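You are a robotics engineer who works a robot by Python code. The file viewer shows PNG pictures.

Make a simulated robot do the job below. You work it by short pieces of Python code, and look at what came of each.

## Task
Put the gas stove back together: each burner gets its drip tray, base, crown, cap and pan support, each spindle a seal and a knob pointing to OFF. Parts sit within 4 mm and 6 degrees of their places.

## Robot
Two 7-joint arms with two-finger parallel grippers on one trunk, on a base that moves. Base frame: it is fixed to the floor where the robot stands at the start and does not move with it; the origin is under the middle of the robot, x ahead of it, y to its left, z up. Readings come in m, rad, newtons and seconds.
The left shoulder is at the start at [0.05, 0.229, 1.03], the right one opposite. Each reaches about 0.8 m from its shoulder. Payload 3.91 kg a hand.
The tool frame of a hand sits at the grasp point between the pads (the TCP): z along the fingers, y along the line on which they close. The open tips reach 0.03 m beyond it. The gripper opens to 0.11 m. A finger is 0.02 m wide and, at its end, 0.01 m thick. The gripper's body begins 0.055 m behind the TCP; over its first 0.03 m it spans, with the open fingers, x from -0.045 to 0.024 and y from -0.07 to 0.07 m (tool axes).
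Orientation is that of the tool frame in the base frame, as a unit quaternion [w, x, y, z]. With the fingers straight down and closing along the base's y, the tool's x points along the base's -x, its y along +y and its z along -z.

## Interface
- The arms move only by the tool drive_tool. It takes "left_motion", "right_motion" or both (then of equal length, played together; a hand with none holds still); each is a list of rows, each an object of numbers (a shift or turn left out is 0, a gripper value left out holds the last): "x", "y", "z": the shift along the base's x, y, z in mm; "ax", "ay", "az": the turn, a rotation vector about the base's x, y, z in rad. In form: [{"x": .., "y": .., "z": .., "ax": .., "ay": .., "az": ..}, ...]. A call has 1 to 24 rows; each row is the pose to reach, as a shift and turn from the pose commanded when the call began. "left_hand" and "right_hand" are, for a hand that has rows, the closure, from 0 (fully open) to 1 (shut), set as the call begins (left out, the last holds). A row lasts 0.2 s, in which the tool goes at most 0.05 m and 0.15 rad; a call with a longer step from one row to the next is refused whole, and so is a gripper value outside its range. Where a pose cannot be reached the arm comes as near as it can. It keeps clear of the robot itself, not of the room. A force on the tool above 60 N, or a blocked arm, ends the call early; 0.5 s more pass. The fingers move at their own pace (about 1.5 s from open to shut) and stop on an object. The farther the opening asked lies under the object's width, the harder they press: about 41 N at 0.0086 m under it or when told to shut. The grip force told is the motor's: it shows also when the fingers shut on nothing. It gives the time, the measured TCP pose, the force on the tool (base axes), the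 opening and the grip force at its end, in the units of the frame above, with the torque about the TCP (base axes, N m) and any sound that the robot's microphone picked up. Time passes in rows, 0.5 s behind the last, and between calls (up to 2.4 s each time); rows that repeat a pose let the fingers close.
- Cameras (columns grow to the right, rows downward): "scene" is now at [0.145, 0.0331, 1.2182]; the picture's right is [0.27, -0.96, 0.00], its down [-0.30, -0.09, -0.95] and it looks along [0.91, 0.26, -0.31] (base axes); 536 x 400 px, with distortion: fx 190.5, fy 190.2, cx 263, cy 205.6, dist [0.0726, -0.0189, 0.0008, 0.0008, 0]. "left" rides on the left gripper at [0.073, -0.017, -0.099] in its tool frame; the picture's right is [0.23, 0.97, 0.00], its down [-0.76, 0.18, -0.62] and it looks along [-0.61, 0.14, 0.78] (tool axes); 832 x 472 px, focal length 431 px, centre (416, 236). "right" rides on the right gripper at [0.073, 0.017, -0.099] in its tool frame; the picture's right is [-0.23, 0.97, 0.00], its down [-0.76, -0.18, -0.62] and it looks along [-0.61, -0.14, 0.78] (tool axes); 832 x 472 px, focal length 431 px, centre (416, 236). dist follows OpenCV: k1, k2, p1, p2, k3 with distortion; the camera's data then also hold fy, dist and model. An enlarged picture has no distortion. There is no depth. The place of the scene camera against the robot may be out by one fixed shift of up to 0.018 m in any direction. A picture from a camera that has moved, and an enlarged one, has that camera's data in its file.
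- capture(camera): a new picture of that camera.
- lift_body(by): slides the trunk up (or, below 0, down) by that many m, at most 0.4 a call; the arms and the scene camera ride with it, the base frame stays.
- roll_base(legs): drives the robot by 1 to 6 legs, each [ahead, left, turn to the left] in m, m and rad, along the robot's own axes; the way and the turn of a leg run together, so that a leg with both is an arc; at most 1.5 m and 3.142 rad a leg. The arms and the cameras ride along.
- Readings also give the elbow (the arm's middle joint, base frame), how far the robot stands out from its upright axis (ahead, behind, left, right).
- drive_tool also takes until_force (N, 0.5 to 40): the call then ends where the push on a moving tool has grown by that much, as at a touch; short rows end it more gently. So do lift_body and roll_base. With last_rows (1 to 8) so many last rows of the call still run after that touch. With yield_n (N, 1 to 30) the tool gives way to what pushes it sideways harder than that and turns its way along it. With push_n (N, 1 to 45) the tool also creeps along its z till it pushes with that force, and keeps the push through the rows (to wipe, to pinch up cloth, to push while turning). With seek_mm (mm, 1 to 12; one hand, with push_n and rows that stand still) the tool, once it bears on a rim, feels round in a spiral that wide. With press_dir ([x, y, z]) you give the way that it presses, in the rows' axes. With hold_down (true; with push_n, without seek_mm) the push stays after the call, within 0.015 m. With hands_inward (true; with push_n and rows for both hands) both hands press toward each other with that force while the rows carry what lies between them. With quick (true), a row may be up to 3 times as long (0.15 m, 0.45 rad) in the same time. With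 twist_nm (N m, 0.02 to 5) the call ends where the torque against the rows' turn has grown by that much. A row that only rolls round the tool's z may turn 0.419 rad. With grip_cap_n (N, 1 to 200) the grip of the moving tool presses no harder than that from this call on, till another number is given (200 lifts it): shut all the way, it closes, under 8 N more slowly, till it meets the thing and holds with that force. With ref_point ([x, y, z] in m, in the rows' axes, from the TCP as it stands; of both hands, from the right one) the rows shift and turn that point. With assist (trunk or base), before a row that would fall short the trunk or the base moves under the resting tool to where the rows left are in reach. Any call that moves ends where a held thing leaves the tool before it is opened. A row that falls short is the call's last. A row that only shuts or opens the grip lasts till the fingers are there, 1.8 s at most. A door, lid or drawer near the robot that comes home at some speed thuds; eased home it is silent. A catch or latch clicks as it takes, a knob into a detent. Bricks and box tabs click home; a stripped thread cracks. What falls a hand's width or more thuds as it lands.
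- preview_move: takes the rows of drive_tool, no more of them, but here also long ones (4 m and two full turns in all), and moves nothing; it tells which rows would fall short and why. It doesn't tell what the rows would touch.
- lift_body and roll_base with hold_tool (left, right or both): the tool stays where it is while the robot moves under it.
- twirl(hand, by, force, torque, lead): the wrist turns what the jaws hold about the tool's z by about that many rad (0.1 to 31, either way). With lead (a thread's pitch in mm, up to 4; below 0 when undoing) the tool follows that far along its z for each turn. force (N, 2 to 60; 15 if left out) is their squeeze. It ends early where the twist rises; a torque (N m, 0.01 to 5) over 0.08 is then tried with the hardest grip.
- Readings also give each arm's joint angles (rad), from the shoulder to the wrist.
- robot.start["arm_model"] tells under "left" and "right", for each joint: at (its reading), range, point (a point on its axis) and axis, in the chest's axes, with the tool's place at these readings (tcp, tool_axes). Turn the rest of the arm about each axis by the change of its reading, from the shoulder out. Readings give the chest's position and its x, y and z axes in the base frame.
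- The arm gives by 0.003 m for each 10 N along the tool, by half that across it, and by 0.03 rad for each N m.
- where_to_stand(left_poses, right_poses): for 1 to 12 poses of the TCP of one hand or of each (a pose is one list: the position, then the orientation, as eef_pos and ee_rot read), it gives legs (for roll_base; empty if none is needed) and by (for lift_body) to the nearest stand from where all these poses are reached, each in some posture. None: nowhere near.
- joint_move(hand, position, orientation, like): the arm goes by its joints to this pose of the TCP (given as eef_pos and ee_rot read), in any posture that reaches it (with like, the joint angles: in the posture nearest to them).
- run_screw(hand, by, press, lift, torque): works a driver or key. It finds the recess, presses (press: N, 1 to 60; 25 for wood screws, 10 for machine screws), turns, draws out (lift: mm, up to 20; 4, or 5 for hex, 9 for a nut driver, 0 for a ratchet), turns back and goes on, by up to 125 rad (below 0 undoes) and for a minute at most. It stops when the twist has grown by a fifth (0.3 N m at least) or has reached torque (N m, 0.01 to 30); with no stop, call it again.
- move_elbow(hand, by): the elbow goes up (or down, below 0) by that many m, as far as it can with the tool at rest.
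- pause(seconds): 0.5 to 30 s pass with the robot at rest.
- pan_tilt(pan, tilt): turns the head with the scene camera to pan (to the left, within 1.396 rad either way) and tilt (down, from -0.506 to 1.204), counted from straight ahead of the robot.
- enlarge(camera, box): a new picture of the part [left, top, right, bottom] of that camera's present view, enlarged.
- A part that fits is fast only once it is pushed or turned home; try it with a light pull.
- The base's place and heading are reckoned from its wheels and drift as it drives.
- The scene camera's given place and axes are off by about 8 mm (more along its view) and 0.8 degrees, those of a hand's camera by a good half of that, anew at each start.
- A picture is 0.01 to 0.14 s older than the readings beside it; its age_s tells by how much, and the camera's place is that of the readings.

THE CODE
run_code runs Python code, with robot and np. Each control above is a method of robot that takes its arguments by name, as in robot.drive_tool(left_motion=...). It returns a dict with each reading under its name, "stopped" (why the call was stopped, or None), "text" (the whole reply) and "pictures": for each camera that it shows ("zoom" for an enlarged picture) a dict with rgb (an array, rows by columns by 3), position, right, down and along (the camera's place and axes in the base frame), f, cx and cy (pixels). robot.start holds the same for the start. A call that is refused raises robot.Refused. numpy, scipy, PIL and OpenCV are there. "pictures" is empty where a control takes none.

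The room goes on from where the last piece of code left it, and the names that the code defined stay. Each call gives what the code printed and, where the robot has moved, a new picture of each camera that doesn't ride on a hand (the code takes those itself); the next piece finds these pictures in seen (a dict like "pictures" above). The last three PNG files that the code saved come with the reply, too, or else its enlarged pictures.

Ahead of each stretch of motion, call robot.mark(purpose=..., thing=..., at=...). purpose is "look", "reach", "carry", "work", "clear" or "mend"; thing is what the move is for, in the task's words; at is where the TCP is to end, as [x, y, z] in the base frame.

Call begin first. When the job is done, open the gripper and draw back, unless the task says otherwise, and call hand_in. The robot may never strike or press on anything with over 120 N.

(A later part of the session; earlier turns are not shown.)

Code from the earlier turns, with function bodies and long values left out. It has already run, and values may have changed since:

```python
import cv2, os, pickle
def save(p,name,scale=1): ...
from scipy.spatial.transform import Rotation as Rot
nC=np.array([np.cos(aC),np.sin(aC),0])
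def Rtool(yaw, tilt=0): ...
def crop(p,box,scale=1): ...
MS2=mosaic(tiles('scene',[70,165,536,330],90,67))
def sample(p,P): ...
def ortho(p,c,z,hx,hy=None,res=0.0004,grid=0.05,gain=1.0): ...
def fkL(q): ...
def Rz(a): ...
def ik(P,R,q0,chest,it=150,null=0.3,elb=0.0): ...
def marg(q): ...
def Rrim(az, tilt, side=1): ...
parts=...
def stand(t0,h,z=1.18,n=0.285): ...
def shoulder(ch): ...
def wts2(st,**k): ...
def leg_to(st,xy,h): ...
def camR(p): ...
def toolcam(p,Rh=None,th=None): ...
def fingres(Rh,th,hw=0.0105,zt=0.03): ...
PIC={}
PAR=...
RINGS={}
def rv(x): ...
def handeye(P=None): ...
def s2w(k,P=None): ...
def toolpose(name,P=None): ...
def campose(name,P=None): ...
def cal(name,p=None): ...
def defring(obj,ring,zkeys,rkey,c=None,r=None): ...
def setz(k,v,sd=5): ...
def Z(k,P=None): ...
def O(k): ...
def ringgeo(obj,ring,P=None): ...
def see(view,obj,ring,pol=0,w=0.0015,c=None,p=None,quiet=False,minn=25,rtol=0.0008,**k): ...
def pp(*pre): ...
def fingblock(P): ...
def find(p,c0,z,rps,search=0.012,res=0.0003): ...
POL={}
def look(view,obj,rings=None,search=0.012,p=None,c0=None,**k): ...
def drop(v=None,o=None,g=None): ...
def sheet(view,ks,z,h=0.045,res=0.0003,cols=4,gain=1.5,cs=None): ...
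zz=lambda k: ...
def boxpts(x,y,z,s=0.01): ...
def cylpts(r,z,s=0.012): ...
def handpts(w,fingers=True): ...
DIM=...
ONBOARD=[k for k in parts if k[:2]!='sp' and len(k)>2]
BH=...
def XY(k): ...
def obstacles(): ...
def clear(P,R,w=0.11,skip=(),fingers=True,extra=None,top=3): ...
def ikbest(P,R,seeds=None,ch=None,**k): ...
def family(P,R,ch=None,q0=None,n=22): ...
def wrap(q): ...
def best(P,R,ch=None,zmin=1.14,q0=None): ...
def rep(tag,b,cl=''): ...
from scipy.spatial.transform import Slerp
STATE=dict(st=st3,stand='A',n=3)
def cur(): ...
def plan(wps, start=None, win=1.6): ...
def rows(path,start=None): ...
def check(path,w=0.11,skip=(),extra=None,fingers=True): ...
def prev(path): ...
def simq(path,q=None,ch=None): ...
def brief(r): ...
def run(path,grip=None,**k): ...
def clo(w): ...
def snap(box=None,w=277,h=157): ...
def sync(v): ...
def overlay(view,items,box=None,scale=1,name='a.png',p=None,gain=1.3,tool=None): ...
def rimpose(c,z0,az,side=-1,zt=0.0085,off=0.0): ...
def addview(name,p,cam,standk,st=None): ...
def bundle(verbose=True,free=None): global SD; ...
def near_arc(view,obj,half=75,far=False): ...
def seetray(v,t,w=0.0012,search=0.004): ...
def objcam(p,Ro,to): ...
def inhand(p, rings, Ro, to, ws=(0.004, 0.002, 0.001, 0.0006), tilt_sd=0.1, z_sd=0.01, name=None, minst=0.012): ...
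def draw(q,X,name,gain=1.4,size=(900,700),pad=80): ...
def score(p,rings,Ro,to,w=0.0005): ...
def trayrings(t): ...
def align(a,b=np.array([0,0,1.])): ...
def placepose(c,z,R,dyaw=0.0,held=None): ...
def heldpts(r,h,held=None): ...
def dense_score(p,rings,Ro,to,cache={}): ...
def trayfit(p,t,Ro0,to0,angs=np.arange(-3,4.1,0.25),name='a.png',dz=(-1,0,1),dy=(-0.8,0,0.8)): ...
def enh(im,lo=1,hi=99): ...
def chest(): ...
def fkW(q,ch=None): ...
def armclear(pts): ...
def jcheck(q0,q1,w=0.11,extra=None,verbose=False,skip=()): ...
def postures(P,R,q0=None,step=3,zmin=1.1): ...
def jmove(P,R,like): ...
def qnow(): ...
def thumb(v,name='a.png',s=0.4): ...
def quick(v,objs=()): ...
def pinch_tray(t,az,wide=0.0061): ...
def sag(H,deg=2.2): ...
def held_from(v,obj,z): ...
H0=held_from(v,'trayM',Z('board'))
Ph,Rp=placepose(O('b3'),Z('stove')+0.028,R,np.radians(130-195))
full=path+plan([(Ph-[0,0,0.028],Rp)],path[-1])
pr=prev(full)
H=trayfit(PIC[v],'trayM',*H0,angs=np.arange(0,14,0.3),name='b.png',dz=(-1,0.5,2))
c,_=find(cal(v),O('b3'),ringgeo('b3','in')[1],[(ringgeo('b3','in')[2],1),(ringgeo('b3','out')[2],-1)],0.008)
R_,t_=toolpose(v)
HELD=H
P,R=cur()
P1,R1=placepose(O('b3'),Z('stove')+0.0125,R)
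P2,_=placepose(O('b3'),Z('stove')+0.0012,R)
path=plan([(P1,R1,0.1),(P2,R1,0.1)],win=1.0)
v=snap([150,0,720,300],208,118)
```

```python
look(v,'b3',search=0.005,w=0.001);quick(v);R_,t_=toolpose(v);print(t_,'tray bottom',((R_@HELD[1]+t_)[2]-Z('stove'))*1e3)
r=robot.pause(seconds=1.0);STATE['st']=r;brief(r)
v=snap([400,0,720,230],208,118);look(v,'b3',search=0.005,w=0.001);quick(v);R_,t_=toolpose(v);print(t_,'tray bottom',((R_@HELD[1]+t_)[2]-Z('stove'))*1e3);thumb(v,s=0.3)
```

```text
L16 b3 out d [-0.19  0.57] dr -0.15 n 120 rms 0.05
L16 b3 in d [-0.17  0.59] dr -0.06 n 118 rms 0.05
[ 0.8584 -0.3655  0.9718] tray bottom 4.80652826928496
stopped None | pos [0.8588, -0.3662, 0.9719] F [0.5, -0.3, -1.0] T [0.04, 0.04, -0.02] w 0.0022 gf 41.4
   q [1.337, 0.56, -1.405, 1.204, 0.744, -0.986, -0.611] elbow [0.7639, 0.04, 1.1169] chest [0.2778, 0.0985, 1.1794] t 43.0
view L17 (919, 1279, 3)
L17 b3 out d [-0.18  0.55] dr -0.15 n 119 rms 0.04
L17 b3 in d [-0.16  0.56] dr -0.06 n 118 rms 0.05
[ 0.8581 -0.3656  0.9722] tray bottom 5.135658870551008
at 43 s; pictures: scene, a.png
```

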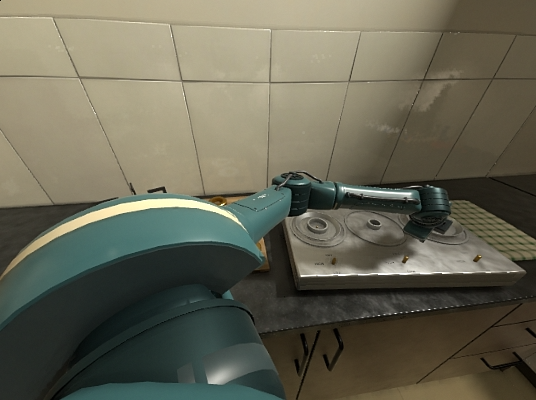

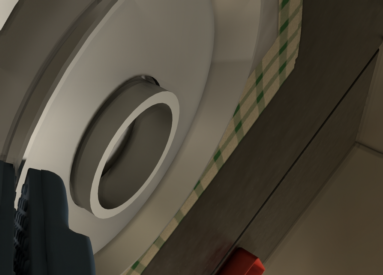

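```python
sync(v);P,R=cur()
r=run([(P-[0,0,0.002],R),(P-[0,0,0.0035],R)],until_force=3.5)
def side(view,obj,z0,hr=0.045,hz=(-0.008,0.036),res=0.0001,gain=1.6,c=None):
    p=cal(view); c=XY(obj) if c is None else c; d=c-p['position'][:2]; d/=np.linalg.norm(d); u=np.array([d[1],-d[0],0])
    ss=np.arange(-hr,hr,res); zs=np.arange(hz[1],hz[0],-res)
    X=np.r_[c,z0]+ss[None,:,None]*u+zs[:,None,None]*np.array([0,0,1.])
    im=np.ascontiguousarray((255*(sample(p,X)/255.)**(1/gain)).astype(np.uint8))
    for z in np.arange(0,hz[1],0.005):
        for s in np.arange(-0.04,0.041,0.005):
            if abs(s)<hr: cv2.drawMarker(im,(int(round((s+hr)/res)),int(round((hz[1]-z)/res))),(0,255,255) if abs(s)>1e-6 and z>0 else (255,0,0),cv2.MARKER_CROSS,5,1)
    return im
save(np.vstack([side('L6','baseL',Z('board')),side('L14','crownL',Z('board')),side('L4','crownM',Z('board'))]),'a.png')
save(np.vstack([side('L14','capL',Z('board')),side('L6','knobA',Z('board'))]),'b.png')
pp('r:base','r:crown','r:b','z:')
```

```text
stopped None | pos [0.8566, -0.3667, 0.9692] F [-0.1, 0.4, -1.2] T [0.07, 0.04, -0.01] w 0.0022 gf 40.4
   q [1.332, 0.56, -1.407, 1.201, 0.74, -0.981, -0.609] elbow [0.767, 0.038, 1.1186] chest [0.2778, 0.0985, 1.1794] t 43.7
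   >> left joints allow a turn about the tool's z of: [2.793, -4.712]
   off aim mm [-1.5 -1.1  0.5] mrad [-0.1 -1.4  0.9]
z:stove [934.81] +- 0
z:board [872.36] +- 0
z:collar [16.42] +- 0
z:tray [13.39] +- 0
z:sp [19.26] +- 0
r:b1out [30.95] +- 0
r:b1in [26.85] +- 0
r:b2out [19.] +- 0
r:b2in [14.79] +- 0
r:b3out [25.02] +- 0
r:b3in [20.79] +- 0
z:crown [17.89] +- 0
z:base [23.83] +- 0
z:seal [7.54] +- 0
r:crownLin [23.91] +- 0
r:crownMin [18.03] +- 0
r:crownSin [12.04] +- 0
r:baseLout [35.05] +- 0
r:baseLin [29.83] +- 0
r:baseMout [28.5] +- 0
r:baseMin [23.8] +- 0
r:baseSout [23.01] +- 0
r:baseSin [17.86] +- 0
z:floor [1.86] +- 0
at 44 s; pictures: scene, a.png, b.png
```

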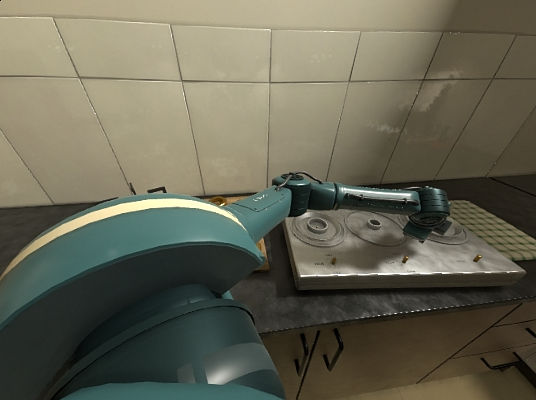

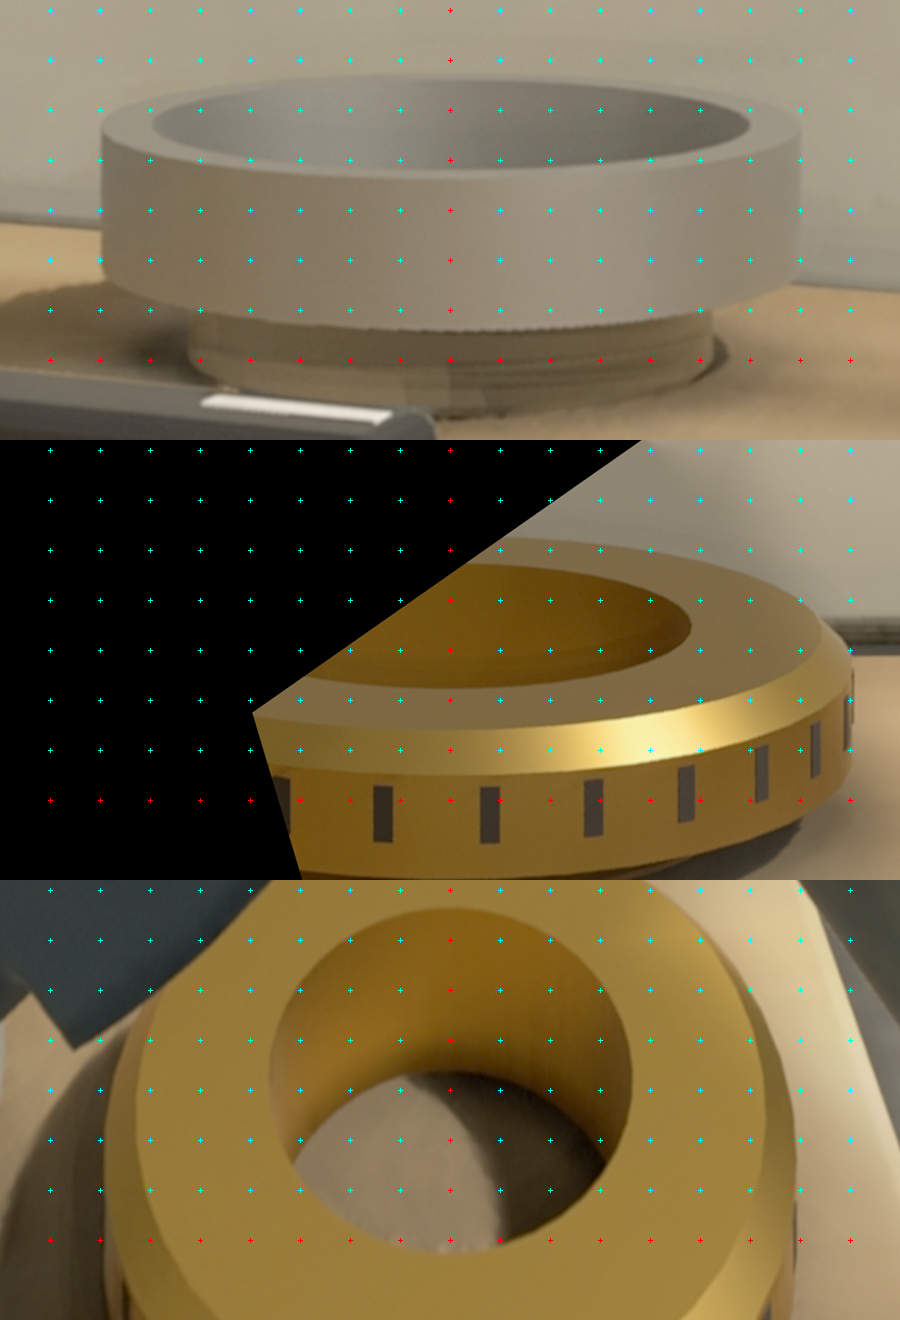

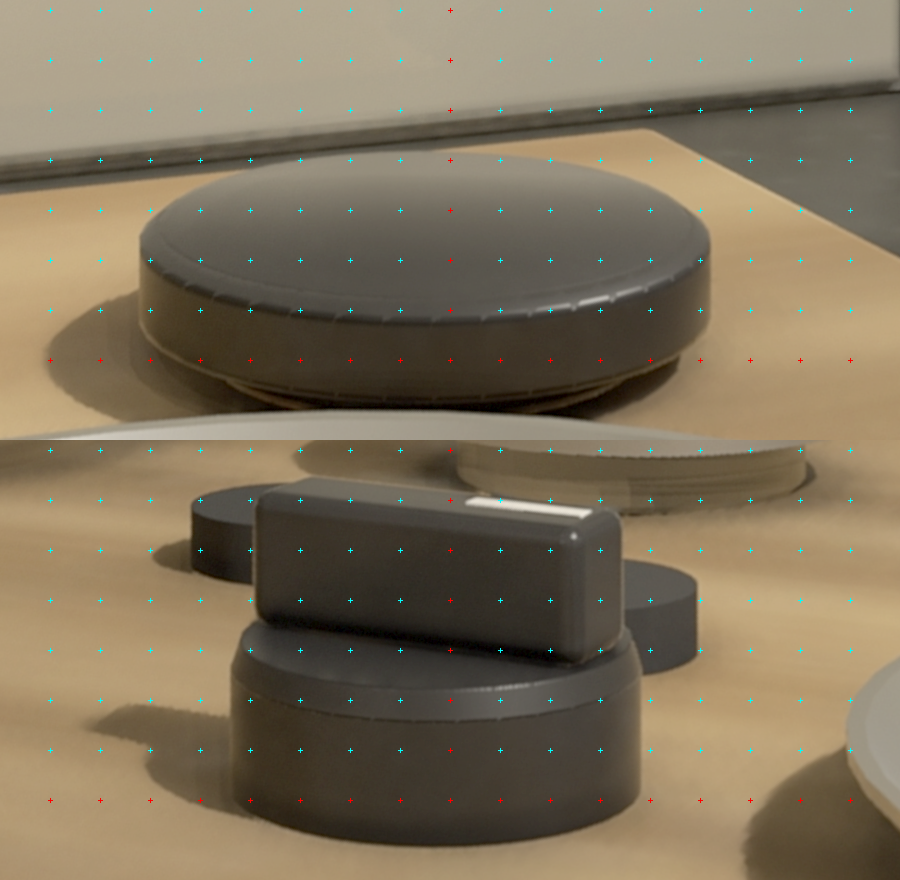

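```python
def orth_s(view,c,z,h=0.1,res=0.00035): return ortho(cal(view),c,z,h,res=res,grid=0.02,gain=1.6)
zb=Z('board')
save(np.vstack([np.hstack([orth_s(v_,(0.83,0.46),zb+z) for v_ in ('L2','S2')]) for z in (0.006,0.12)]),'a.png')
def gpose(c,z0,ztip,zc,yaw,tilt):
    R=Rtool(yaw,tilt); tip=np.r_[c,z0+zc]+R[:,2]*(zc-ztip)/np.cos(tilt); return tip-0.03*R[:,2],R
def radial(c,ch=None):
    sh=shoulder(ch or chest()); d=np.array(c[:2])-sh[:2]; return np.arctan2(d[1],d[0]),np.linalg.norm(d)
for k in ('baseL','baseM','baseS','crownL','capL','b1','b2'): print(k,np.degrees(radial(XY(k))[0]).round(),radial(XY(k))[1].round(3))
```

```text
baseL 23.0 0.606
baseM 48.0 0.582
baseS 55.0 0.53
crownL 13.0 0.595
capL 2.0 0.577
b1 -34.0 0.454
b2 -47.0 0.587
at 44 s; pictures: a.png
```

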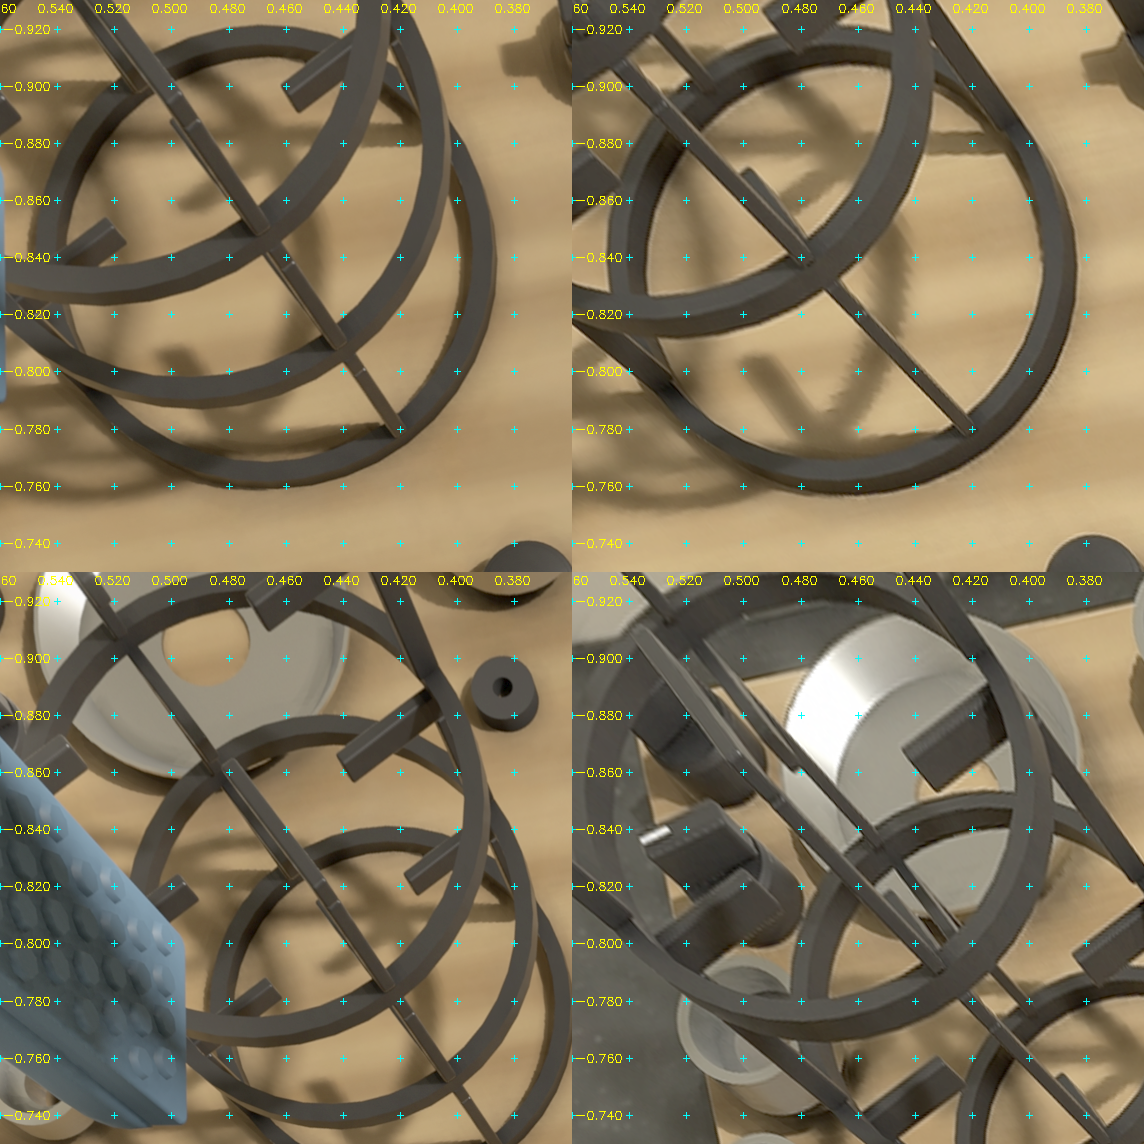

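```python
parts['supp']=(0.841,0.4665);DIM['supp']=(0.081,0.18);parts['capL']=(1.078,0.2095);parts['knobA']=(0.914,0.340)
BH['b3']=[(.025,.017),(.069,.014)]
P,R=cur(); out=P-0.016*R[:,2]
yaw,_=radial(O('baseL')); Pg,Rg=gpose(O('baseL'),Z('board'),0.008,0.017,yaw-0.1,np.radians(13))
print(clear(Pg,Rg,0.084,skip=('baseL',)))
Rm=Slerp([0,1],Rot.from_matrix([R,Rg]))(0.5).as_matrix()
mid=np.array([0.95,-0.03,1.05])
p1=plan([(out,R,0.3),(out+[0,0.02,0.05],R,0.8),(mid,Rm,1)],win=1.2)
hov=Pg+[0,0,0.026]
p2=plan([(Pg+[-0.015,-0.05,0.085],Rg,1),(hov+[0,0,0.012],Rg,0.6),(hov,Rg,0.15)],p1[-1],win=1.2)
check(p1,0.007);check(p2,0.084);simq(p1+p2+[(Pg,Rg)]);print(np.degrees(Rot.from_matrix(Rg@R.T).magnitude()))
pr=prev(p1+p2+[(Pg,Rg)])
```

```text
[('board', 6), ('crownL', 10), ('trayS', 24)]
14 rows; nearest [('b3', (2, 1)), ('stove', (7, 1)), ('sp2', (36, 1)), ('b2', (51, 6)), ('b1', (62, 10))]
15 rows; nearest [('baseL', (11, 15)), ('crownL', (17, 15)), ('supp', (31, 14)), ('trayS', (31, 15)), ('b1', (49, 1))]
model: end q [ 1.28  1.8  -1.79  0.92  1.86 -1.01  0.37] margin 0.52 lowest elbow 1.12 err 0.000
153.64983200887184
preview: every row is in reach
at 44 s; pictures: scene
```

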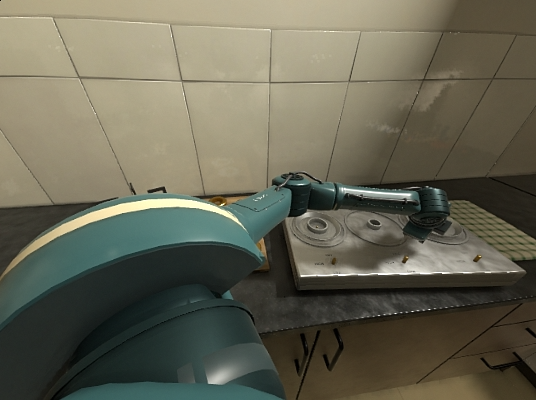

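```python
def armclear(pts):
    out=[]
    X=np.vstack([np.linspace(pts[1],pts[3],8)[3:],np.linspace(pts[3],pts[5],10)]); rad=np.r_[.05,.05,.05,.05,.058,.058,.055,.045,.045,.045,.045,.045,.045,.05,.055]
    for k,c,r,h,z0 in obstacles():
        a=np.linalg.norm(X[:,:2]-c,axis=1)-r;b=X[:,2]-z0-h
        out.append((float((np.hypot(np.maximum(a,0),np.maximum(b,0))-rad).min()),k))
    out.append((float((1.195-X@nC-rad).min()),'wall'))
    d,k=min(out);return k,round(d*1e3)
def simq(path,q=None,ch=None):
    q=qnow() if q is None else q; ch=ch or chest(); mm=9;ez=9;emax=0;ac=[];q4=[]
    for P,R in path:
        q,e,el=ik(P,R,q,ch,it=14,null=0.1); mm=min(mm,np.delete(marg(q),3).min());ez=min(ez,el[2]);emax=max(emax,e);ac.append(armclear(fkW(q,ch)[2]));q4.append(q[3])
    print('model: end q',np.round(q,2),'margin %.2f q4 %.2f..%.2f elbow low %.2f end %.2f err %.3f'%(mm,min(q4),max(q4),ez,el[2],emax),min(ac,key=lambda a:a[1])); return q
simq(p1+p2+[(Pg,Rg)])
Pb,Rb=gpose(O('b1'),Z('stove')+0.006,0.008,0.017,radial(O('b1'))[0],np.radians(13))
carry=plan([(Pg+[0,0,0.05],Rg),(Pg+[-0.03,-0.1,0.12],Rg),(Pb+[0,0,0.05],Rb),(Pb,Rb)],(Pg,Rg))
for q,el in postures(Pg,Rg)[::2]:
    print(np.round(q,2),np.round(el,2),armclear(fkW(q)[2]),end=' ');simq(carry,q)
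```

```text
model: end q [ 1.28  1.8  -1.79  0.92  1.86 -1.01  0.37] margin 0.52 q4 0.92..1.91 elbow low 1.12 end 1.19 err 0.000 ('supp', 32)
[-1.09  2.06 -1.06  0.92 -2.29 -0.85 -0.49] [0.8  0.24 1.23] ('supp', 54) model: end q [-0.7   2.57 -0.33  1.84 -2.86 -0.37 -0.11] margin 0.00 q4 0.93..1.87 elbow low 1.24 end 1.36 err 0.178 ('supp', 60)
[-0.88  2.   -1.03  0.92 -2.6  -0.78 -0.37] [0.79 0.26 1.24] ('supp', 54) model: end q [-0.7   2.57 -0.33  1.84 -2.86 -0.37 -0.11] margin 0.00 q4 0.93..1.87 elbow low 1.25 end 1.36 err 0.178 ('supp', 60)
[-0.2   1.86 -1.1   0.92  2.82 -0.75  0.04] [0.76 0.33 1.25] ('supp', 49) model: end q [-0.63  2.3   0.15  1.82  1.87 -0.77  0.91] margin 0.15 q4 0.93..1.86 elbow low 1.25 end 1.34 err 0.000 ('supp', 56)
[ 0.08  1.83 -1.19  0.92  2.57 -0.78  0.15] [0.75 0.35 1.24] ('supp', 47) model: end q [-0.63  2.27  0.18  1.82  1.85 -0.79  0.92] margin 0.27 q4 0.93..1.86 elbow low 1.25 end 1.33 err 0.000 ('supp', 55)
[ 0.37  1.8  -1.32  0.92  2.36 -0.83  0.23] [0.75 0.36 1.23] ('supp', 44) model: end q [-0.67  2.19  0.27  1.82  1.77 -0.88  0.95] margin 0.37 q4 0.93..1.86 elbow low 1.24 end 1.31 err 0.000 ('supp', 53)
[ 0.68  1.79 -1.48  0.92  2.17 -0.89  0.29] [0.74 0.37 1.22] ('supp', 40) model: end q [ 0.72  1.12 -0.55  1.82  1.12 -1.71  0.84] margin 0.17 q4 0.93..1.86 elbow low 1.08 end 1.08 err 0.000 ('supp', 50)
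[ 1.    1.79 -1.64  0.92  2.01 -0.95  0.34] [0.73 0.38 1.2 ] ('supp', 37) model: end q [ 0.93  1.22 -0.84  1.82  1.22 -1.59  0.89] margin 0.31 q4 0.93..1.86 elbow low 1.12 end 1.12 err 0.000 ('supp', 46)
[ 1.31  1.8  -1.8   0.92  1.84 -1.02  0.37] [0.72 0.39 1.19] ('supp', 31) model: end q [ 1.2   1.27 -1.18  1.82  1.3  -1.49  0.92] margin 0.41 q4 0.93..1.86 elbow low 1.15 end 1.15 err 0.000 ('supp', 41)
[ 1.47  1.81 -1.88  0.92  1.76 -1.06  0.38] [0.72 0.4  1.18] ('supp', 28) model: end q [ 1.32  1.28 -1.33  1.82  1.32 -1.46  0.93] margin 0.43 q4 0.93..1.86 elbow low 1.16 end 1.16 err 0.000 ('supp', 37)
[ 1.79  1.84 -2.01  0.92  1.57 -1.15  0.39] [0.72 0.4  1.16] ('supp', 20) model: end q [ 1.54  1.29 -1.59  1.82  1.37 -1.39  0.95] margin 0.45 q4 0.93..1.86 elbow low 1.16 end 1.18 err 0.000 ('supp', 29)
[ 2.1   1.89 -2.09  0.92  1.37 -1.25  0.38] [0.71 0.4  1.13] ('supp', 11) model: end q [ 1.73  1.28 -1.81  1.82  1.41 -1.34  0.96] margin 0.37 q4 0.93..1.86 elbow low 1.13 end 1.19 err 0.000 ('supp', 21)
at 44 s; pictures: none, as the robot has not moved
```

```python
robot.mark(purpose='clear',thing='medium drip tray',at=[float(x) for x in mid])
r=run([(P,R)],grip=clo(0.007)); STATE['pose']=(P,R)
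r=run(p1); STATE['pose']=p1[-1]
robot.mark(purpose='reach',thing='large burner base',at=[float(x) for x in Pg])
r=run(p2,grip=clo(0.084))
print(armclear(fkW(qnow())[2]))
v=snap([0,0,832,330]);look(v,'baseL',search=0.005);look(v,'crownL',search=0.005);bundle();pp('o:baseL','v:'+v);thumb(v)
```

```text
stopped None | pos [0.8565, -0.3668, 0.9693] F [0.0, 1.1, -1.3] T [0.0, 0.0, 0.01] w 0.0063 gf 0.3
   q [1.332, 0.559, -1.407, 1.199, 0.74, -0.981, -0.611] elbow [0.7628, 0.0404, 1.1185] chest [0.2778, 0.0986, 1.1794] t 44.3
   >> left joints allow a turn about the tool's z of: [2.793, -4.712]
   off aim mm [-0.8 -0.6  0.4] mrad [-0.1 -0.6  0.4]
stopped None | pos [0.9511, -0.0309, 1.0478] F [-0.5, 0.7, 1.1] T [0.02, 0.02, -0.01] w 0.0063 gf 0.1
   q [1.201, 1.391, -1.105, 1.887, 0.915, -1.482, 0.454] elbow [0.7882, 0.2871, 1.1642] chest [0.2778, 0.0987, 1.1838] t 47.5
   >> left joints allow a turn about the tool's z of: [3.491, -2.618]
   off aim mm [ 1.1 -0.9 -2.2] mrad [-0.5 -4.1  0.1]
stopped None | pos [1.0532, 0.4133, 0.9361] F [0.0, 0.2, 0.2] T [0.0, 0.04, -0.01] w 0.0841 gf 0.1
   q [1.267, 1.826, -1.686, 0.932, 1.794, -1.084, 0.382] elbow [0.721, 0.3965, 1.1962] chest [0.2778, 0.0987, 1.184] t 51.0
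   >> left joints allow a turn about the tool's z of: [3.316, -2.618]
   off aim mm [ 1.8 -0.1  0.5] mrad [6.1 2.9 2.9]
('supp', 53)
view L18 (991, 2499, 3)
L18 baseL out d [ 0.41 -0.34] dr -0.28 n 117 rms 0.06
L18 baseL in d [ 0.39 -0.37] dr -0.11 n 118 rms 0.03
L18 crownL in d [0.4  0.23] dr 0.03 n 47 rms 0.02
hand-eye [-3.76  2.3   0.42  2.25  1.59 -5.48] +- [0.28 0.15 0.51 0.4  0.62 0.71]
worst [(1.4, ('L8', 'sp1', 'top')), (1.1, ('L4', 'baseL', 'out')), (1.0, 'cam:right'), (1.0, ('L14', 'trayM', 'floor'))]
o:baseL [1056.25  414.79] +- [0.64 0.46]
v:L18 [-0.51  0.08  0.55  0.51  0.26 -0.36] +- [0.47 0.5  0.3  0.81 0.92 0.89]
at 51 s; pictures: scene, a.png
```

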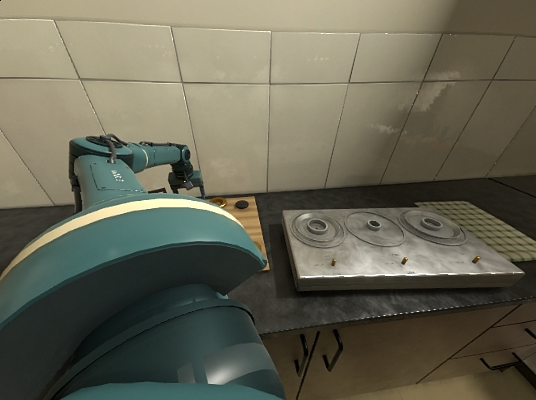

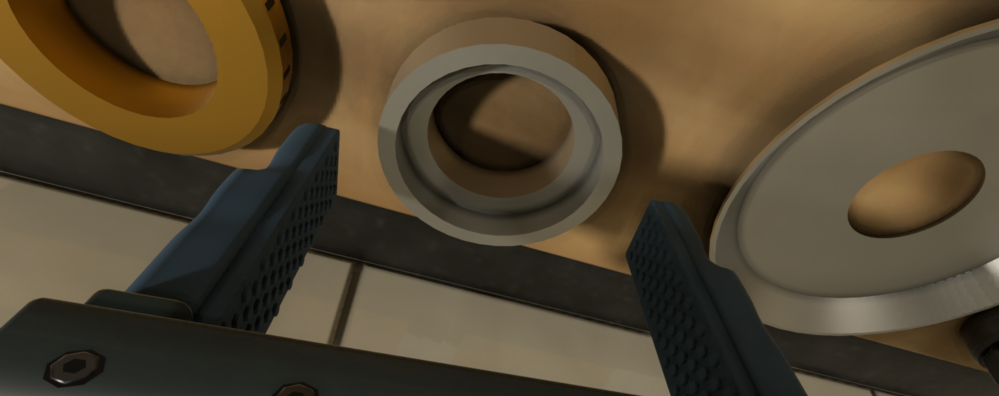

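```python
seetray(v,'trayS',search=0.006);quick(v,['trayS','baseL']);pp('o:trayS','r:trayS')
sync(v);P,R=cur()
Pg,_=gpose(O('baseL'),Z('board'),0.008,0.017,yaw-0.1,np.radians(13))
r=run(plan([(Pg,Rg,0.22)],win=1.2))
r=run([cur()],grip=1.0)
v=snap([200,30,680,330],208,118)
def baserings(k):
    g=lambda s:float(PAR['r:'+k+s][0])*1e-3
    return [(g('out'),Z('base'),0,None),(g('in'),Z('base'),1,None)]
def fitheld(v,rings,H0,search=0.004,name=None,**k):
    q=objcam(PIC[v],*H0); z=rings[0][1]
    c,_=find(q,[0,0],z,[(r,pol) for r,zz,pol,h in rings if abs(zz-z)<3e-4],search)
    return inhand(PIC[v],rings,H0[0],H0[1]+H0[0]@np.r_[c,0],ws=(0.001,0.0006,0.0004),name=name,**k)
H0=held_from(v,'baseL',Z('board'));print(H0[1]*1e3)
HELD=fitheld(v,baserings('baseL'),H0,name='a.png',tilt_sd=0.01,z_sd=0.001)
```

```text
L18 trayS hole d [0.17 0.11] dr -0.09 n 120 rms 0.04
L18 trayS floor d [0.05 0.25] dr 0.21 n 113 rms 0.12
L18 trayS in d [0.21 0.11] dr 0.05 n 80 rms 0.07
o:trayS [1007.25  551.83] +- [0.08 0.07]
r:trayShole [20.] +- 0
stopped None | pos [1.0515, 0.4131, 0.9085] F [-0.8, 0.0, 0.3] T [-0.01, 0.0, 0.0] w 0.0841 gf 0.0
   q [1.269, 1.792, -1.801, 0.909, 1.874, -0.998, 0.368] elbow [0.728, 0.389, 1.1942] chest [0.2778, 0.0987, 1.184] t 52.1
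   >> left joints allow a turn about the tool's z of: [3.316, -2.618]
   off aim mm [-0.2 -0.3 -0.9] mrad [5.4 4.8 6.9]
stopped None | pos [1.0516, 0.4128, 0.9087] F [-0.4, -0.2, 0.4] T [-0.01, -0.02, -0.01] w 0.0683 gf 41.3
   q [1.269, 1.794, -1.799, 0.915, 1.873, -0.993, 0.365] elbow [0.728, 0.389, 1.1942] chest [0.2778, 0.0987, 1.184] t 53.5
   >> left joints allow a turn about the tool's z of: [3.316, -2.618]
   off aim mm [-0.  -0.5 -0.2] mrad [ 1.7 -2.2 -5.4]
view L19 (1200, 1920, 3)
[ 3.3869  1.0681 37.2121]
in hand: shift [-0.39 -0.15  0.29] tilt deg [0.06 0.28] inliers  142/150(-0.04) 150/150(0.04) | at [ 3.14 -0.09 36.96]
at 54 s; pictures: scene, a.png
```

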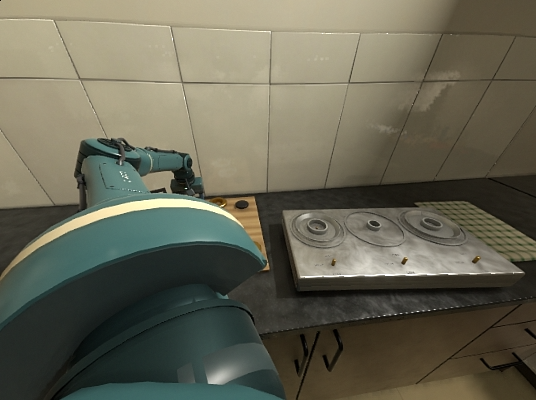

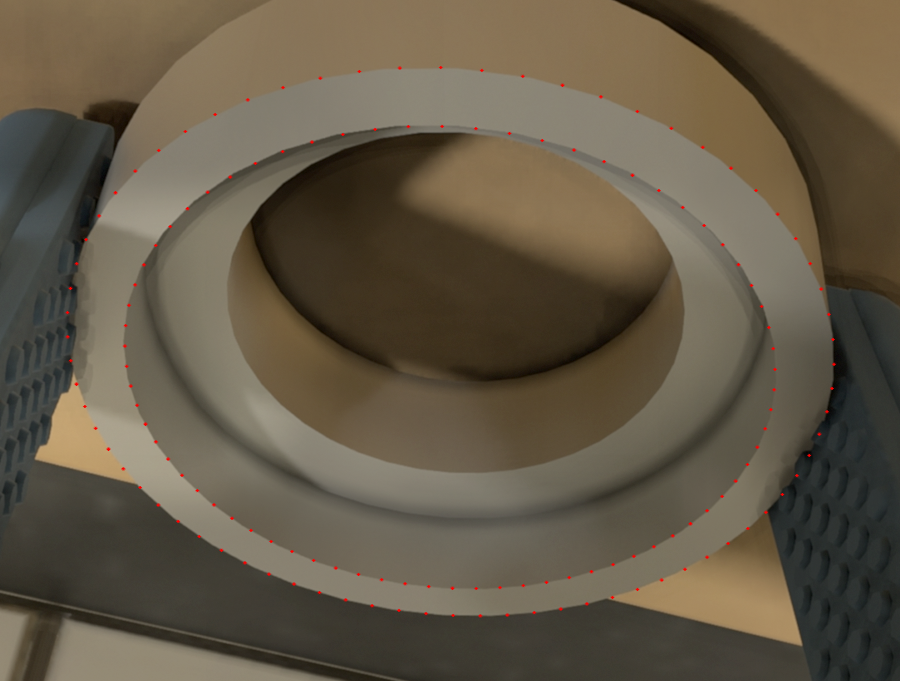

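```python
def carry_path(dest,zb_hover,zhigh,dyaw,lift=0.035,via=None):
    P,R=cur(); Ph,Rp=placepose(dest,zb_hover,R,dyaw)
    d=Ph-P;d[2]=0;L=np.linalg.norm(d);u=d/L
    S=Slerp([0,1],Rot.from_matrix([R,Rp]))
    a=P+u*min(0.09,0.3*L);a[2]=zhigh; b=Ph-u*min(0.05,0.2*L);b[2]=zhigh
    w=[(P+[0,0,lift],R,0.5)]+([(a,S(0.2).as_matrix(),0.9)] if via is None else [(np.array(x[:3]),S(x[3]).as_matrix(),0.9) for x in via])+[(b,S(0.97).as_matrix(),1),(Ph+[0,0,0.016],Rp,0.6),(Ph+[0,0,0.005],Rp,0.2),(Ph,Rp,0.08)]
    return plan(w,win=1.4),Ph,Rp
def vet(path,w,extra=None,down=0.02,skip=()):
    check(path,w,extra=extra,skip=skip); full=path+[(path[-1][0]-[0,0,down],path[-1][1])]; simq(full); return 'every row is in reach' in prev(full)['text']
ZC=lambda:Z('stove')+Z('collar')
ONBOARD.remove('baseL')
dy=radial(O('b1'))[0]+0.1-(yaw-0.1)
path,Ph,Rp=carry_path(O('b1'),ZC()+0.006,1.035,dy)
if vet(path,0.07,heldpts(0.035,0.024)):
    robot.mark(purpose='carry',thing='large burner base',at=[float(x) for x in Ph-[0,0,0.016]])
    r=run(path); v=snap([100,0,760,330],208,118); thumb(v)
```

```text
19 rows; nearest [('b1', (7, 19)), ('board', (8, 1)), ('crownL', (17, 1)), ('stove', (22, 19)), ('sealB', (26, 1))]
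model: end q [ 1.17  1.26 -1.17  1.82  1.26 -1.5   1.04] margin 0.40 q4 0.92..1.87 elbow low 1.15 end 1.15 err 0.000 ('supp', 39)
preview: every row is in reach
stopped None | pos [0.8705, -0.0668, 0.9947] F [0.7, 0.2, -0.7] T [0.0, -0.02, 0.0] w 0.0669 gf 40.8
   q [1.199, 1.265, -1.136, 1.827, 1.288, -1.552, 1.031] elbow [0.7975, 0.2546, 1.1511] chest [0.2773, 0.0992, 1.1808] t 57.8
   >> left joints allow a turn about the tool's z of: [4.014, -1.92]
   off aim mm [1.2 1.2 1. ] mrad [-7.   3.1  2.5]
view L20 (1320, 2640, 3)
at 58 s; pictures: scene, a.png
```

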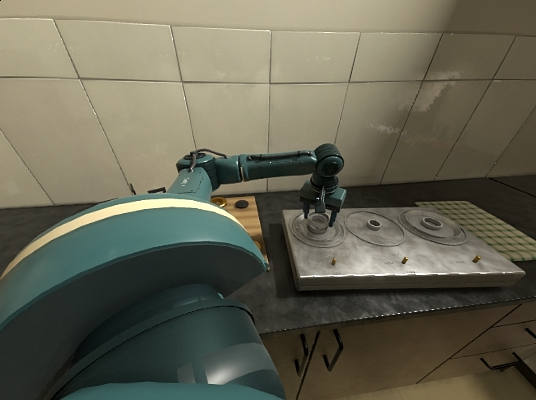

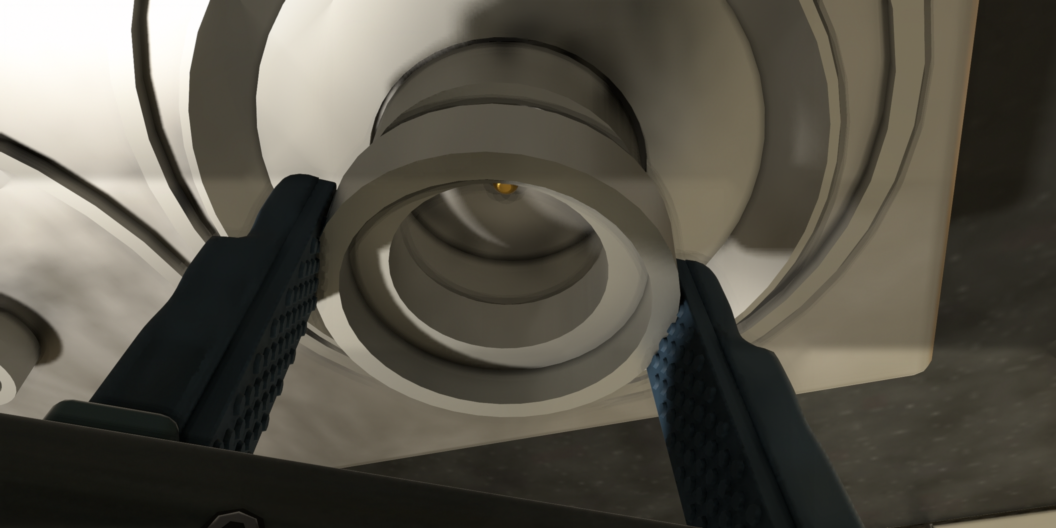

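```python
def deftray(T,b,t):
    PAR['o:'+T]=PAR['o:'+b].copy()
    RINGS[(T,'floor')]=(['stove','floor'],'trayfloor');RINGS[(T,'in')]=(['stove','tray'],'trayin');RINGS[(T,'hole')]=(['stove','floor'],t+'hole');POL[(T,'in')]=1
deftray('T1','b1','trayL');deftray('T3','b3','trayM')
def seeT(v,T,search=0.004,quiet=False):
    c,_=find(cal(v),O(T),ringgeo(T,'floor')[1],[(ringgeo(T,'floor')[2],0)],search)
    see(v,T,'floor',w=0.001,tol=0.0003,n=240,c=c,quiet=quiet,minn=40,minst=0.01); see(v,T,'in',pol=0,w=0.0008,tol=0.0003,n=240,c=c,quiet=quiet,minn=40,minst=0.01)
seeT('L11','T1');seeT(v,'T1');bundle()
see(v,'b1','out',pol=0,arc=near_arc(v,'b1',50),w=0.001,minst=0.006,rtol=0.002)
bundle();pp('o:T1','o:b1','z:st','z:col','v:'+v)
HELD=fitheld(v,baserings('baseL'),HELD,search=0.002,tilt_sd=0.01,z_sd=0.001)
def where(v,b):
    R_,t_=toolpose(v);c=R_@HELD[1]+t_;print('part - place, mm',np.round((c[:2]-O(b))*1e3,2),'bottom z above stove %.1f'%((c[2]-Z('stove'))*1e3),'tilt',np.round((R_@HELD[0][:,2])[:2]*1e3,1),'mrad')
where(v,'b1');overlay(v,[('b1','out'),('T1','floor'),('T1','in')])
```

```text
L11 T1 floor d [-0.05  0.21] dr 0.19 n 115 rms 0.06
L11 T1 in d [-0.01  0.4 ] dr 0.32 n 113 rms 0.10
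L20 T1 floor d [0.61 0.48] dr 0.63 n 94 rms 0.08
L20 T1 in d [0.67 0.55] dr 0.69 n 96 rms 0.08
hand-eye [-3.74  2.27  0.51  2.22  1.81 -5.74] +- [0.27 0.15 0.5  0.36 0.57 0.68]
worst [(1.4, ('L8', 'sp1', 'top')), (1.1, ('L4', 'baseL', 'out')), (1.0, 'cam:right'), (1.0, ('L14', 'trayM', 'floor'))]
L20 b1 out d [-0.16  0.05] dr -0.06 n 114 rms 0.03
hand-eye [-3.75  2.27  0.5   2.22  1.85 -5.79] +- [0.27 0.15 0.5  0.36 0.57 0.67]
worst [(1.4, ('L8', 'sp1', 'top')), (1.1, ('L4', 'baseL', 'out')), (1.0, 'cam:right'), (1.0, ('L14', 'trayM', 'floor'))]
z:stove [935.17] +- [0.5]
z:collar [15.92] +- [0.15]
o:b1 [874.07 -70.43] +- [0.36 0.31]
v:L20 [-0.33 -0.41 -0.69  0.78  0.28 -0.  ] +- [0.3  0.28 0.29 0.84 0.92 1.  ]
o:T1 [873.42 -70.03] +- [0.38 0.32]
in hand: shift [ 0.22  0.33 -0.29] tilt deg [ 0.28 -0.04] inliers  139/150(-0.03) 126/127(0.04) | at [ 3.27 -0.04 37.23]
part - place, mm [-0.34  0.45] bottom z above stove 21.4 tilt [0.4 2.3] mrad
at 58 s; pictures: a.png
```

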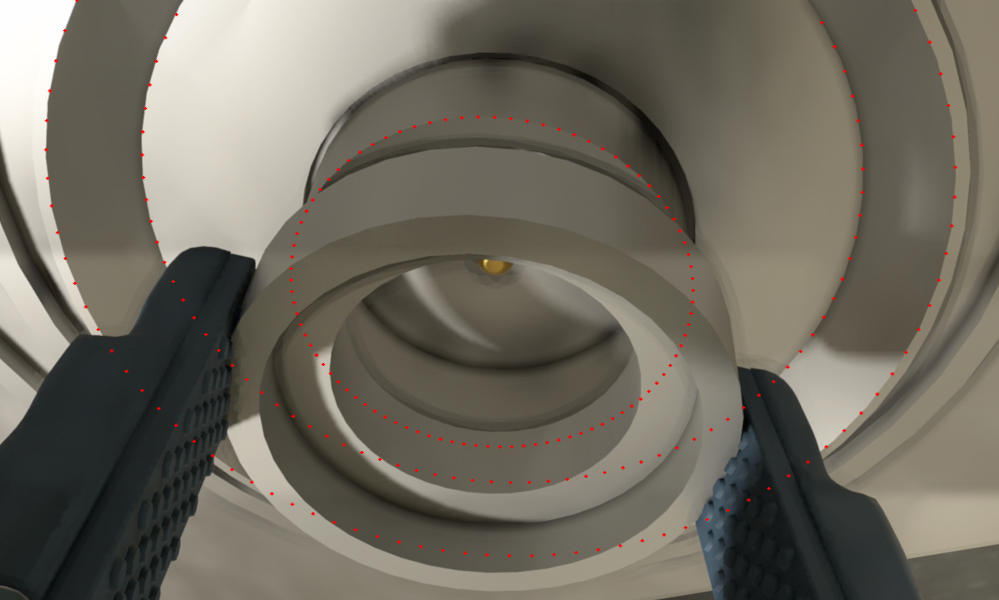

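```python
def lower(v,c,zseat,force=4,over=0.0015,step=0.0035,corr=1.0):
    sync(v);P,R=cur();cb=R@HELD[1]+P; d=np.r_[(c-cb[:2])*corr,0]; h=cb[2]-zseat+over
    n=max(3,int(np.ceil(h/step))); path=[(P+d*min(1,(i+1)/1.5)-[0,0,h*(i+1)/n],R) for i in range(n)]
    r=run(path,until_force=force); print('part bottom above its seat, mm: %.1f'%((r['left_eef_pos'][2]+(R@HELD[1])[2]-zseat)*1e3)); return r
r=lower(v,O('b1'),ZC()-0.010)
v=snap([100,0,760,330],208,118);seeT(v,'T1');quick(v);HELD=fitheld(v,baserings('baseL'),HELD,search=0.002,tilt_sd=0.01,z_sd=0.001);where(v,'b1');thumb(v,s=0.3)
```

```text
stopped stopped in row 5 (left hand): the force on the tool changed by as much as was asked; the commanded pose now lies on the row's line, as far along as the tool got | pos [0.8701, -0.0698, 0.9785] F [-0.2, -0.1, 0.6] T [0.04, -0.01, 0.01] w 0.0669 gf 40.9
   q [1.169, 1.26, -1.147, 1.82, 1.267, -1.515, 1.037] elbow [0.7968, 0.2502, 1.1441] chest [0.2772, 0.0992, 1.1807] t 59.6
   >> left joints allow a turn about the tool's z of: [4.014, -1.92]
   >> stopped in row 5 (left hand): the force on the tool changed by as much as was asked; the commanded pose now lies on the row's line, as far along as the tool got
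   off aim mm [ 0.6 -2.1  1.9] mrad [-1.8 -1.2  0.2]
part bottom above its seat, mm: 0.4
view L21 (1320, 2640, 3)
L21 T1 floor d [ 0.97 -0.56] dr 0.02 n 98 rms 0.08
L21 T1 in d [ 0.89 -0.43] dr -0.06 n 152 rms 0.08
in hand: shift [ 0.02  0.   -0.  ] tilt deg [ 0.02 -0.03] inliers  133/145(-0.03) 124/125(0.04) | at [ 3.26 -0.04 37.23]
part - place, mm [ 0.12 -0.78] bottom z above stove 6.1 tilt [0.3 2.1] mrad
at 60 s; pictures: scene, a.png
```

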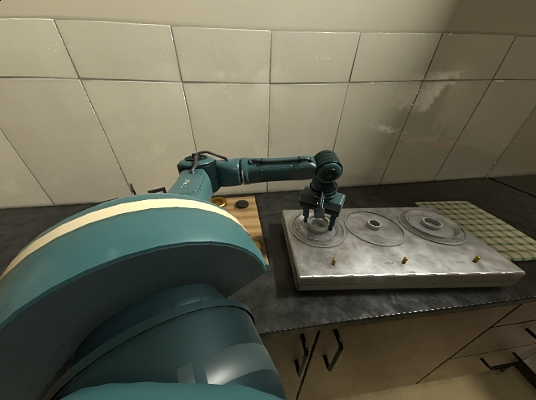

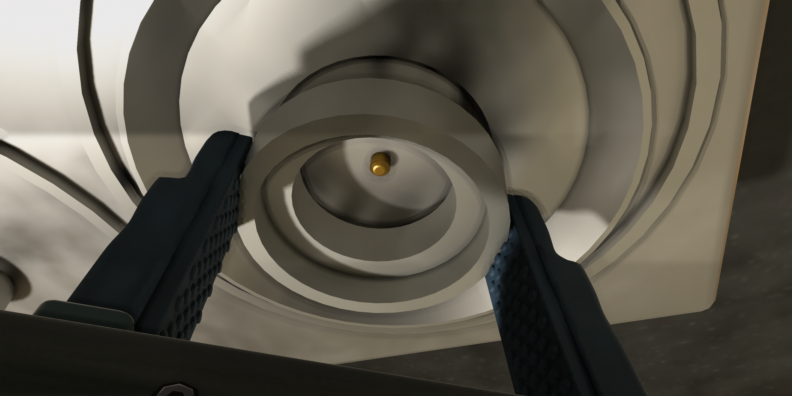

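```python
BH['b1']=[(.035,.030),(.069,.014)]
for az in (265,270,275,280,285):
    Pg,Rg=rimpose(O('trayS'),Z('board'),np.radians(az),-1,zt=0.008,off=0.0005)
    ps=postures(Pg,Rg); q,el=min(ps,key=lambda f:abs(f[0][0]-1.2))
    print(az,clear(Pg,Rg,0.006,skip=('trayS','board'),top=4),np.round(q,2),armclear(fkW(q)[2]))
save(crop(MS2,[380,100,950,420],1.8),'a.png')
```

```text
265 [('supp', -25), ('sealA', 20), ('sealB', 22), ('crownL', 34)] [ 1.22  1.78 -1.86  1.13  1.19 -1.27  0.46] ('supp', 15)
270 [('supp', -11), ('sealA', 21), ('sealB', 23), ('crownL', 29)] [ 1.22  1.71 -1.86  1.02  1.26 -1.3   0.46] ('supp', 22)
275 [('supp', 4), ('sealB', 27), ('sealA', 27), ('crownL', 29)] [ 1.2   1.64 -1.87  0.87  1.33 -1.33  0.46] ('supp', 28)
280 [('supp', 19), ('knobA', 31), ('crownL', 32), ('sealB', 33)] [ 1.17  1.55 -1.88  0.7   1.43 -1.36  0.43] ('supp', 36)
285 [('crownL', 33), ('supp', 33), ('wall', 34), ('knobA', 34)] [ 1.22  1.05  2.15  0.43 -2.49 -1.21 -0.01] ('wall', 31)
at 60 s; pictures: a.png
```

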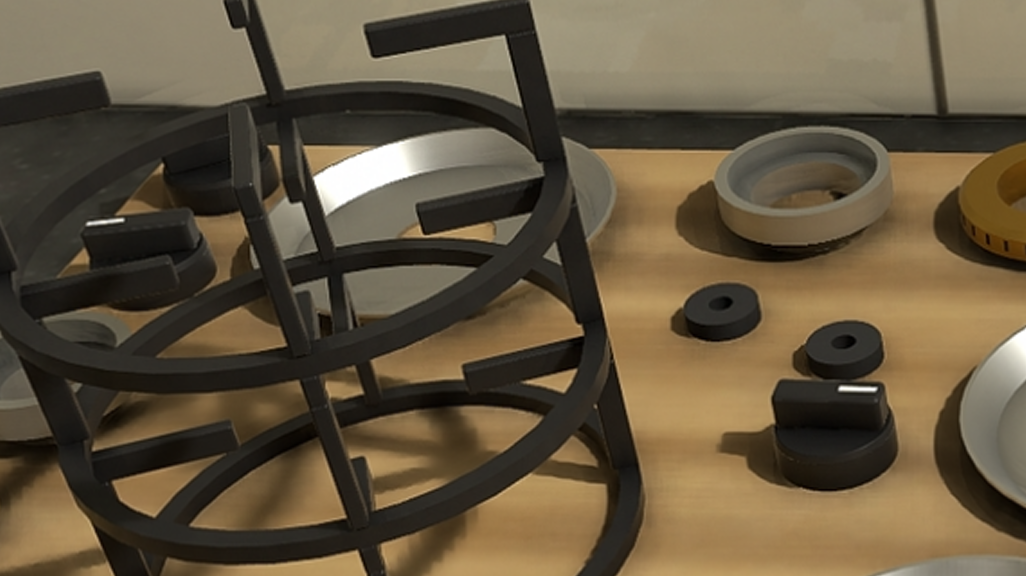

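```python
def release(w,up=0.035,thing='part'):
    P,R=cur(); robot.mark(purpose='clear',thing=thing,at=[float(x) for x in P+[0,0,up]])
    return run([(P,R)]+plan([(P+[0,0,up],R,0.45)],win=1.0),grip=clo(w))
sync(v);P,R=cur(); st_=(P+[0,0,0.035],R)
Pg,Rg=rimpose(O('trayS'),Z('board'),np.radians(281),-1,zt=0.008,off=0.0005)
S=Slerp([0,1],Rot.from_matrix([R,Rg]))
pre=Pg-0.03*Rg[:,2]
path=plan([(np.array([0.92,0.02,1.04]),S(0.25).as_matrix()),(np.array([1.015,0.28,1.03]),S(0.95).as_matrix()),(pre+[0,-0.02,0.03],Rg,0.7),(pre,Rg,0.4),(Pg-0.019*Rg[:,2],Rg,0.15),(Pg-0.014*Rg[:,2],Rg,0.08)],st_,win=1.4)
if vet([st_]+path,0.007,down=0.01):
    r=release(0.082,thing='large burner base')
    robot.mark(purpose='reach',thing='small drip tray',at=[float(x) for x in Pg])
    r=run(path,grip=clo(0.0065)); print(armclear(fkW(qnow())[2]))
    v=snap([150,0,720,300],208,118); seetray(v,'trayS',search=0.005); quick(v,['trayS']);thumb(v)
```

```text
21 rows; nearest [('trayS', (7, 21)), ('board', (10, 21)), ('b1', (17, 1)), ('supp', (28, 21)), ('crownL', (32, 19))]
model: end q [ 0.99  1.52 -1.67  0.67  1.41 -1.39  0.43] margin 0.00 q4 0.67..1.82 elbow low 1.15 end 1.16 err 0.007 ('supp', 40)
preview: every row is in reach
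stopped None | pos [0.869, -0.0679, 1.0097] F [-0.1, 0.1, -0.7] T [0.02, 0.0, 0.03] w 0.0823 gf 0.1
   q [1.225, 1.255, -1.105, 1.822, 1.304, -1.604, 1.023] elbow [0.7987, 0.2498, 1.1498] chest [0.2772, 0.0992, 1.1808] t 61.0
   >> left joints allow a turn about the tool's z of: [4.014, -1.92]
   off aim mm [-0.6  0.6 -3.6] mrad [-1.9 -1.8 -1.5]
stopped None | pos [1.0266, 0.4613, 0.918] F [-0.4, 0.6, 0.1] T [0.03, 0.04, -0.01] w 0.0069 gf 0.1
   q [0.873, 1.545, -1.492, 0.689, 1.358, -1.419, 0.422] elbow [0.7677, 0.3299, 1.1688] chest [0.2779, 0.0989, 1.1838] t 65.4
   >> left joints allow a turn about the tool's z of: [3.316, -2.443]
   off aim mm [ 1.9 -0.4  4.4] mrad [ 4.4  3.9 -6.8]
('wall', 44)
view L22 (1200, 2280, 3)
L22 trayS hole d [0.69 1.01] dr 0.15 n 120 rms 0.02
L22 trayS floor d [0.59 1.02] dr 0.63 n 104 rms 0.11
L22 trayS in d [0.75 0.5 ] dr 0.20 n 61 rms 0.10
at 65 s; pictures: scene, a.png
```

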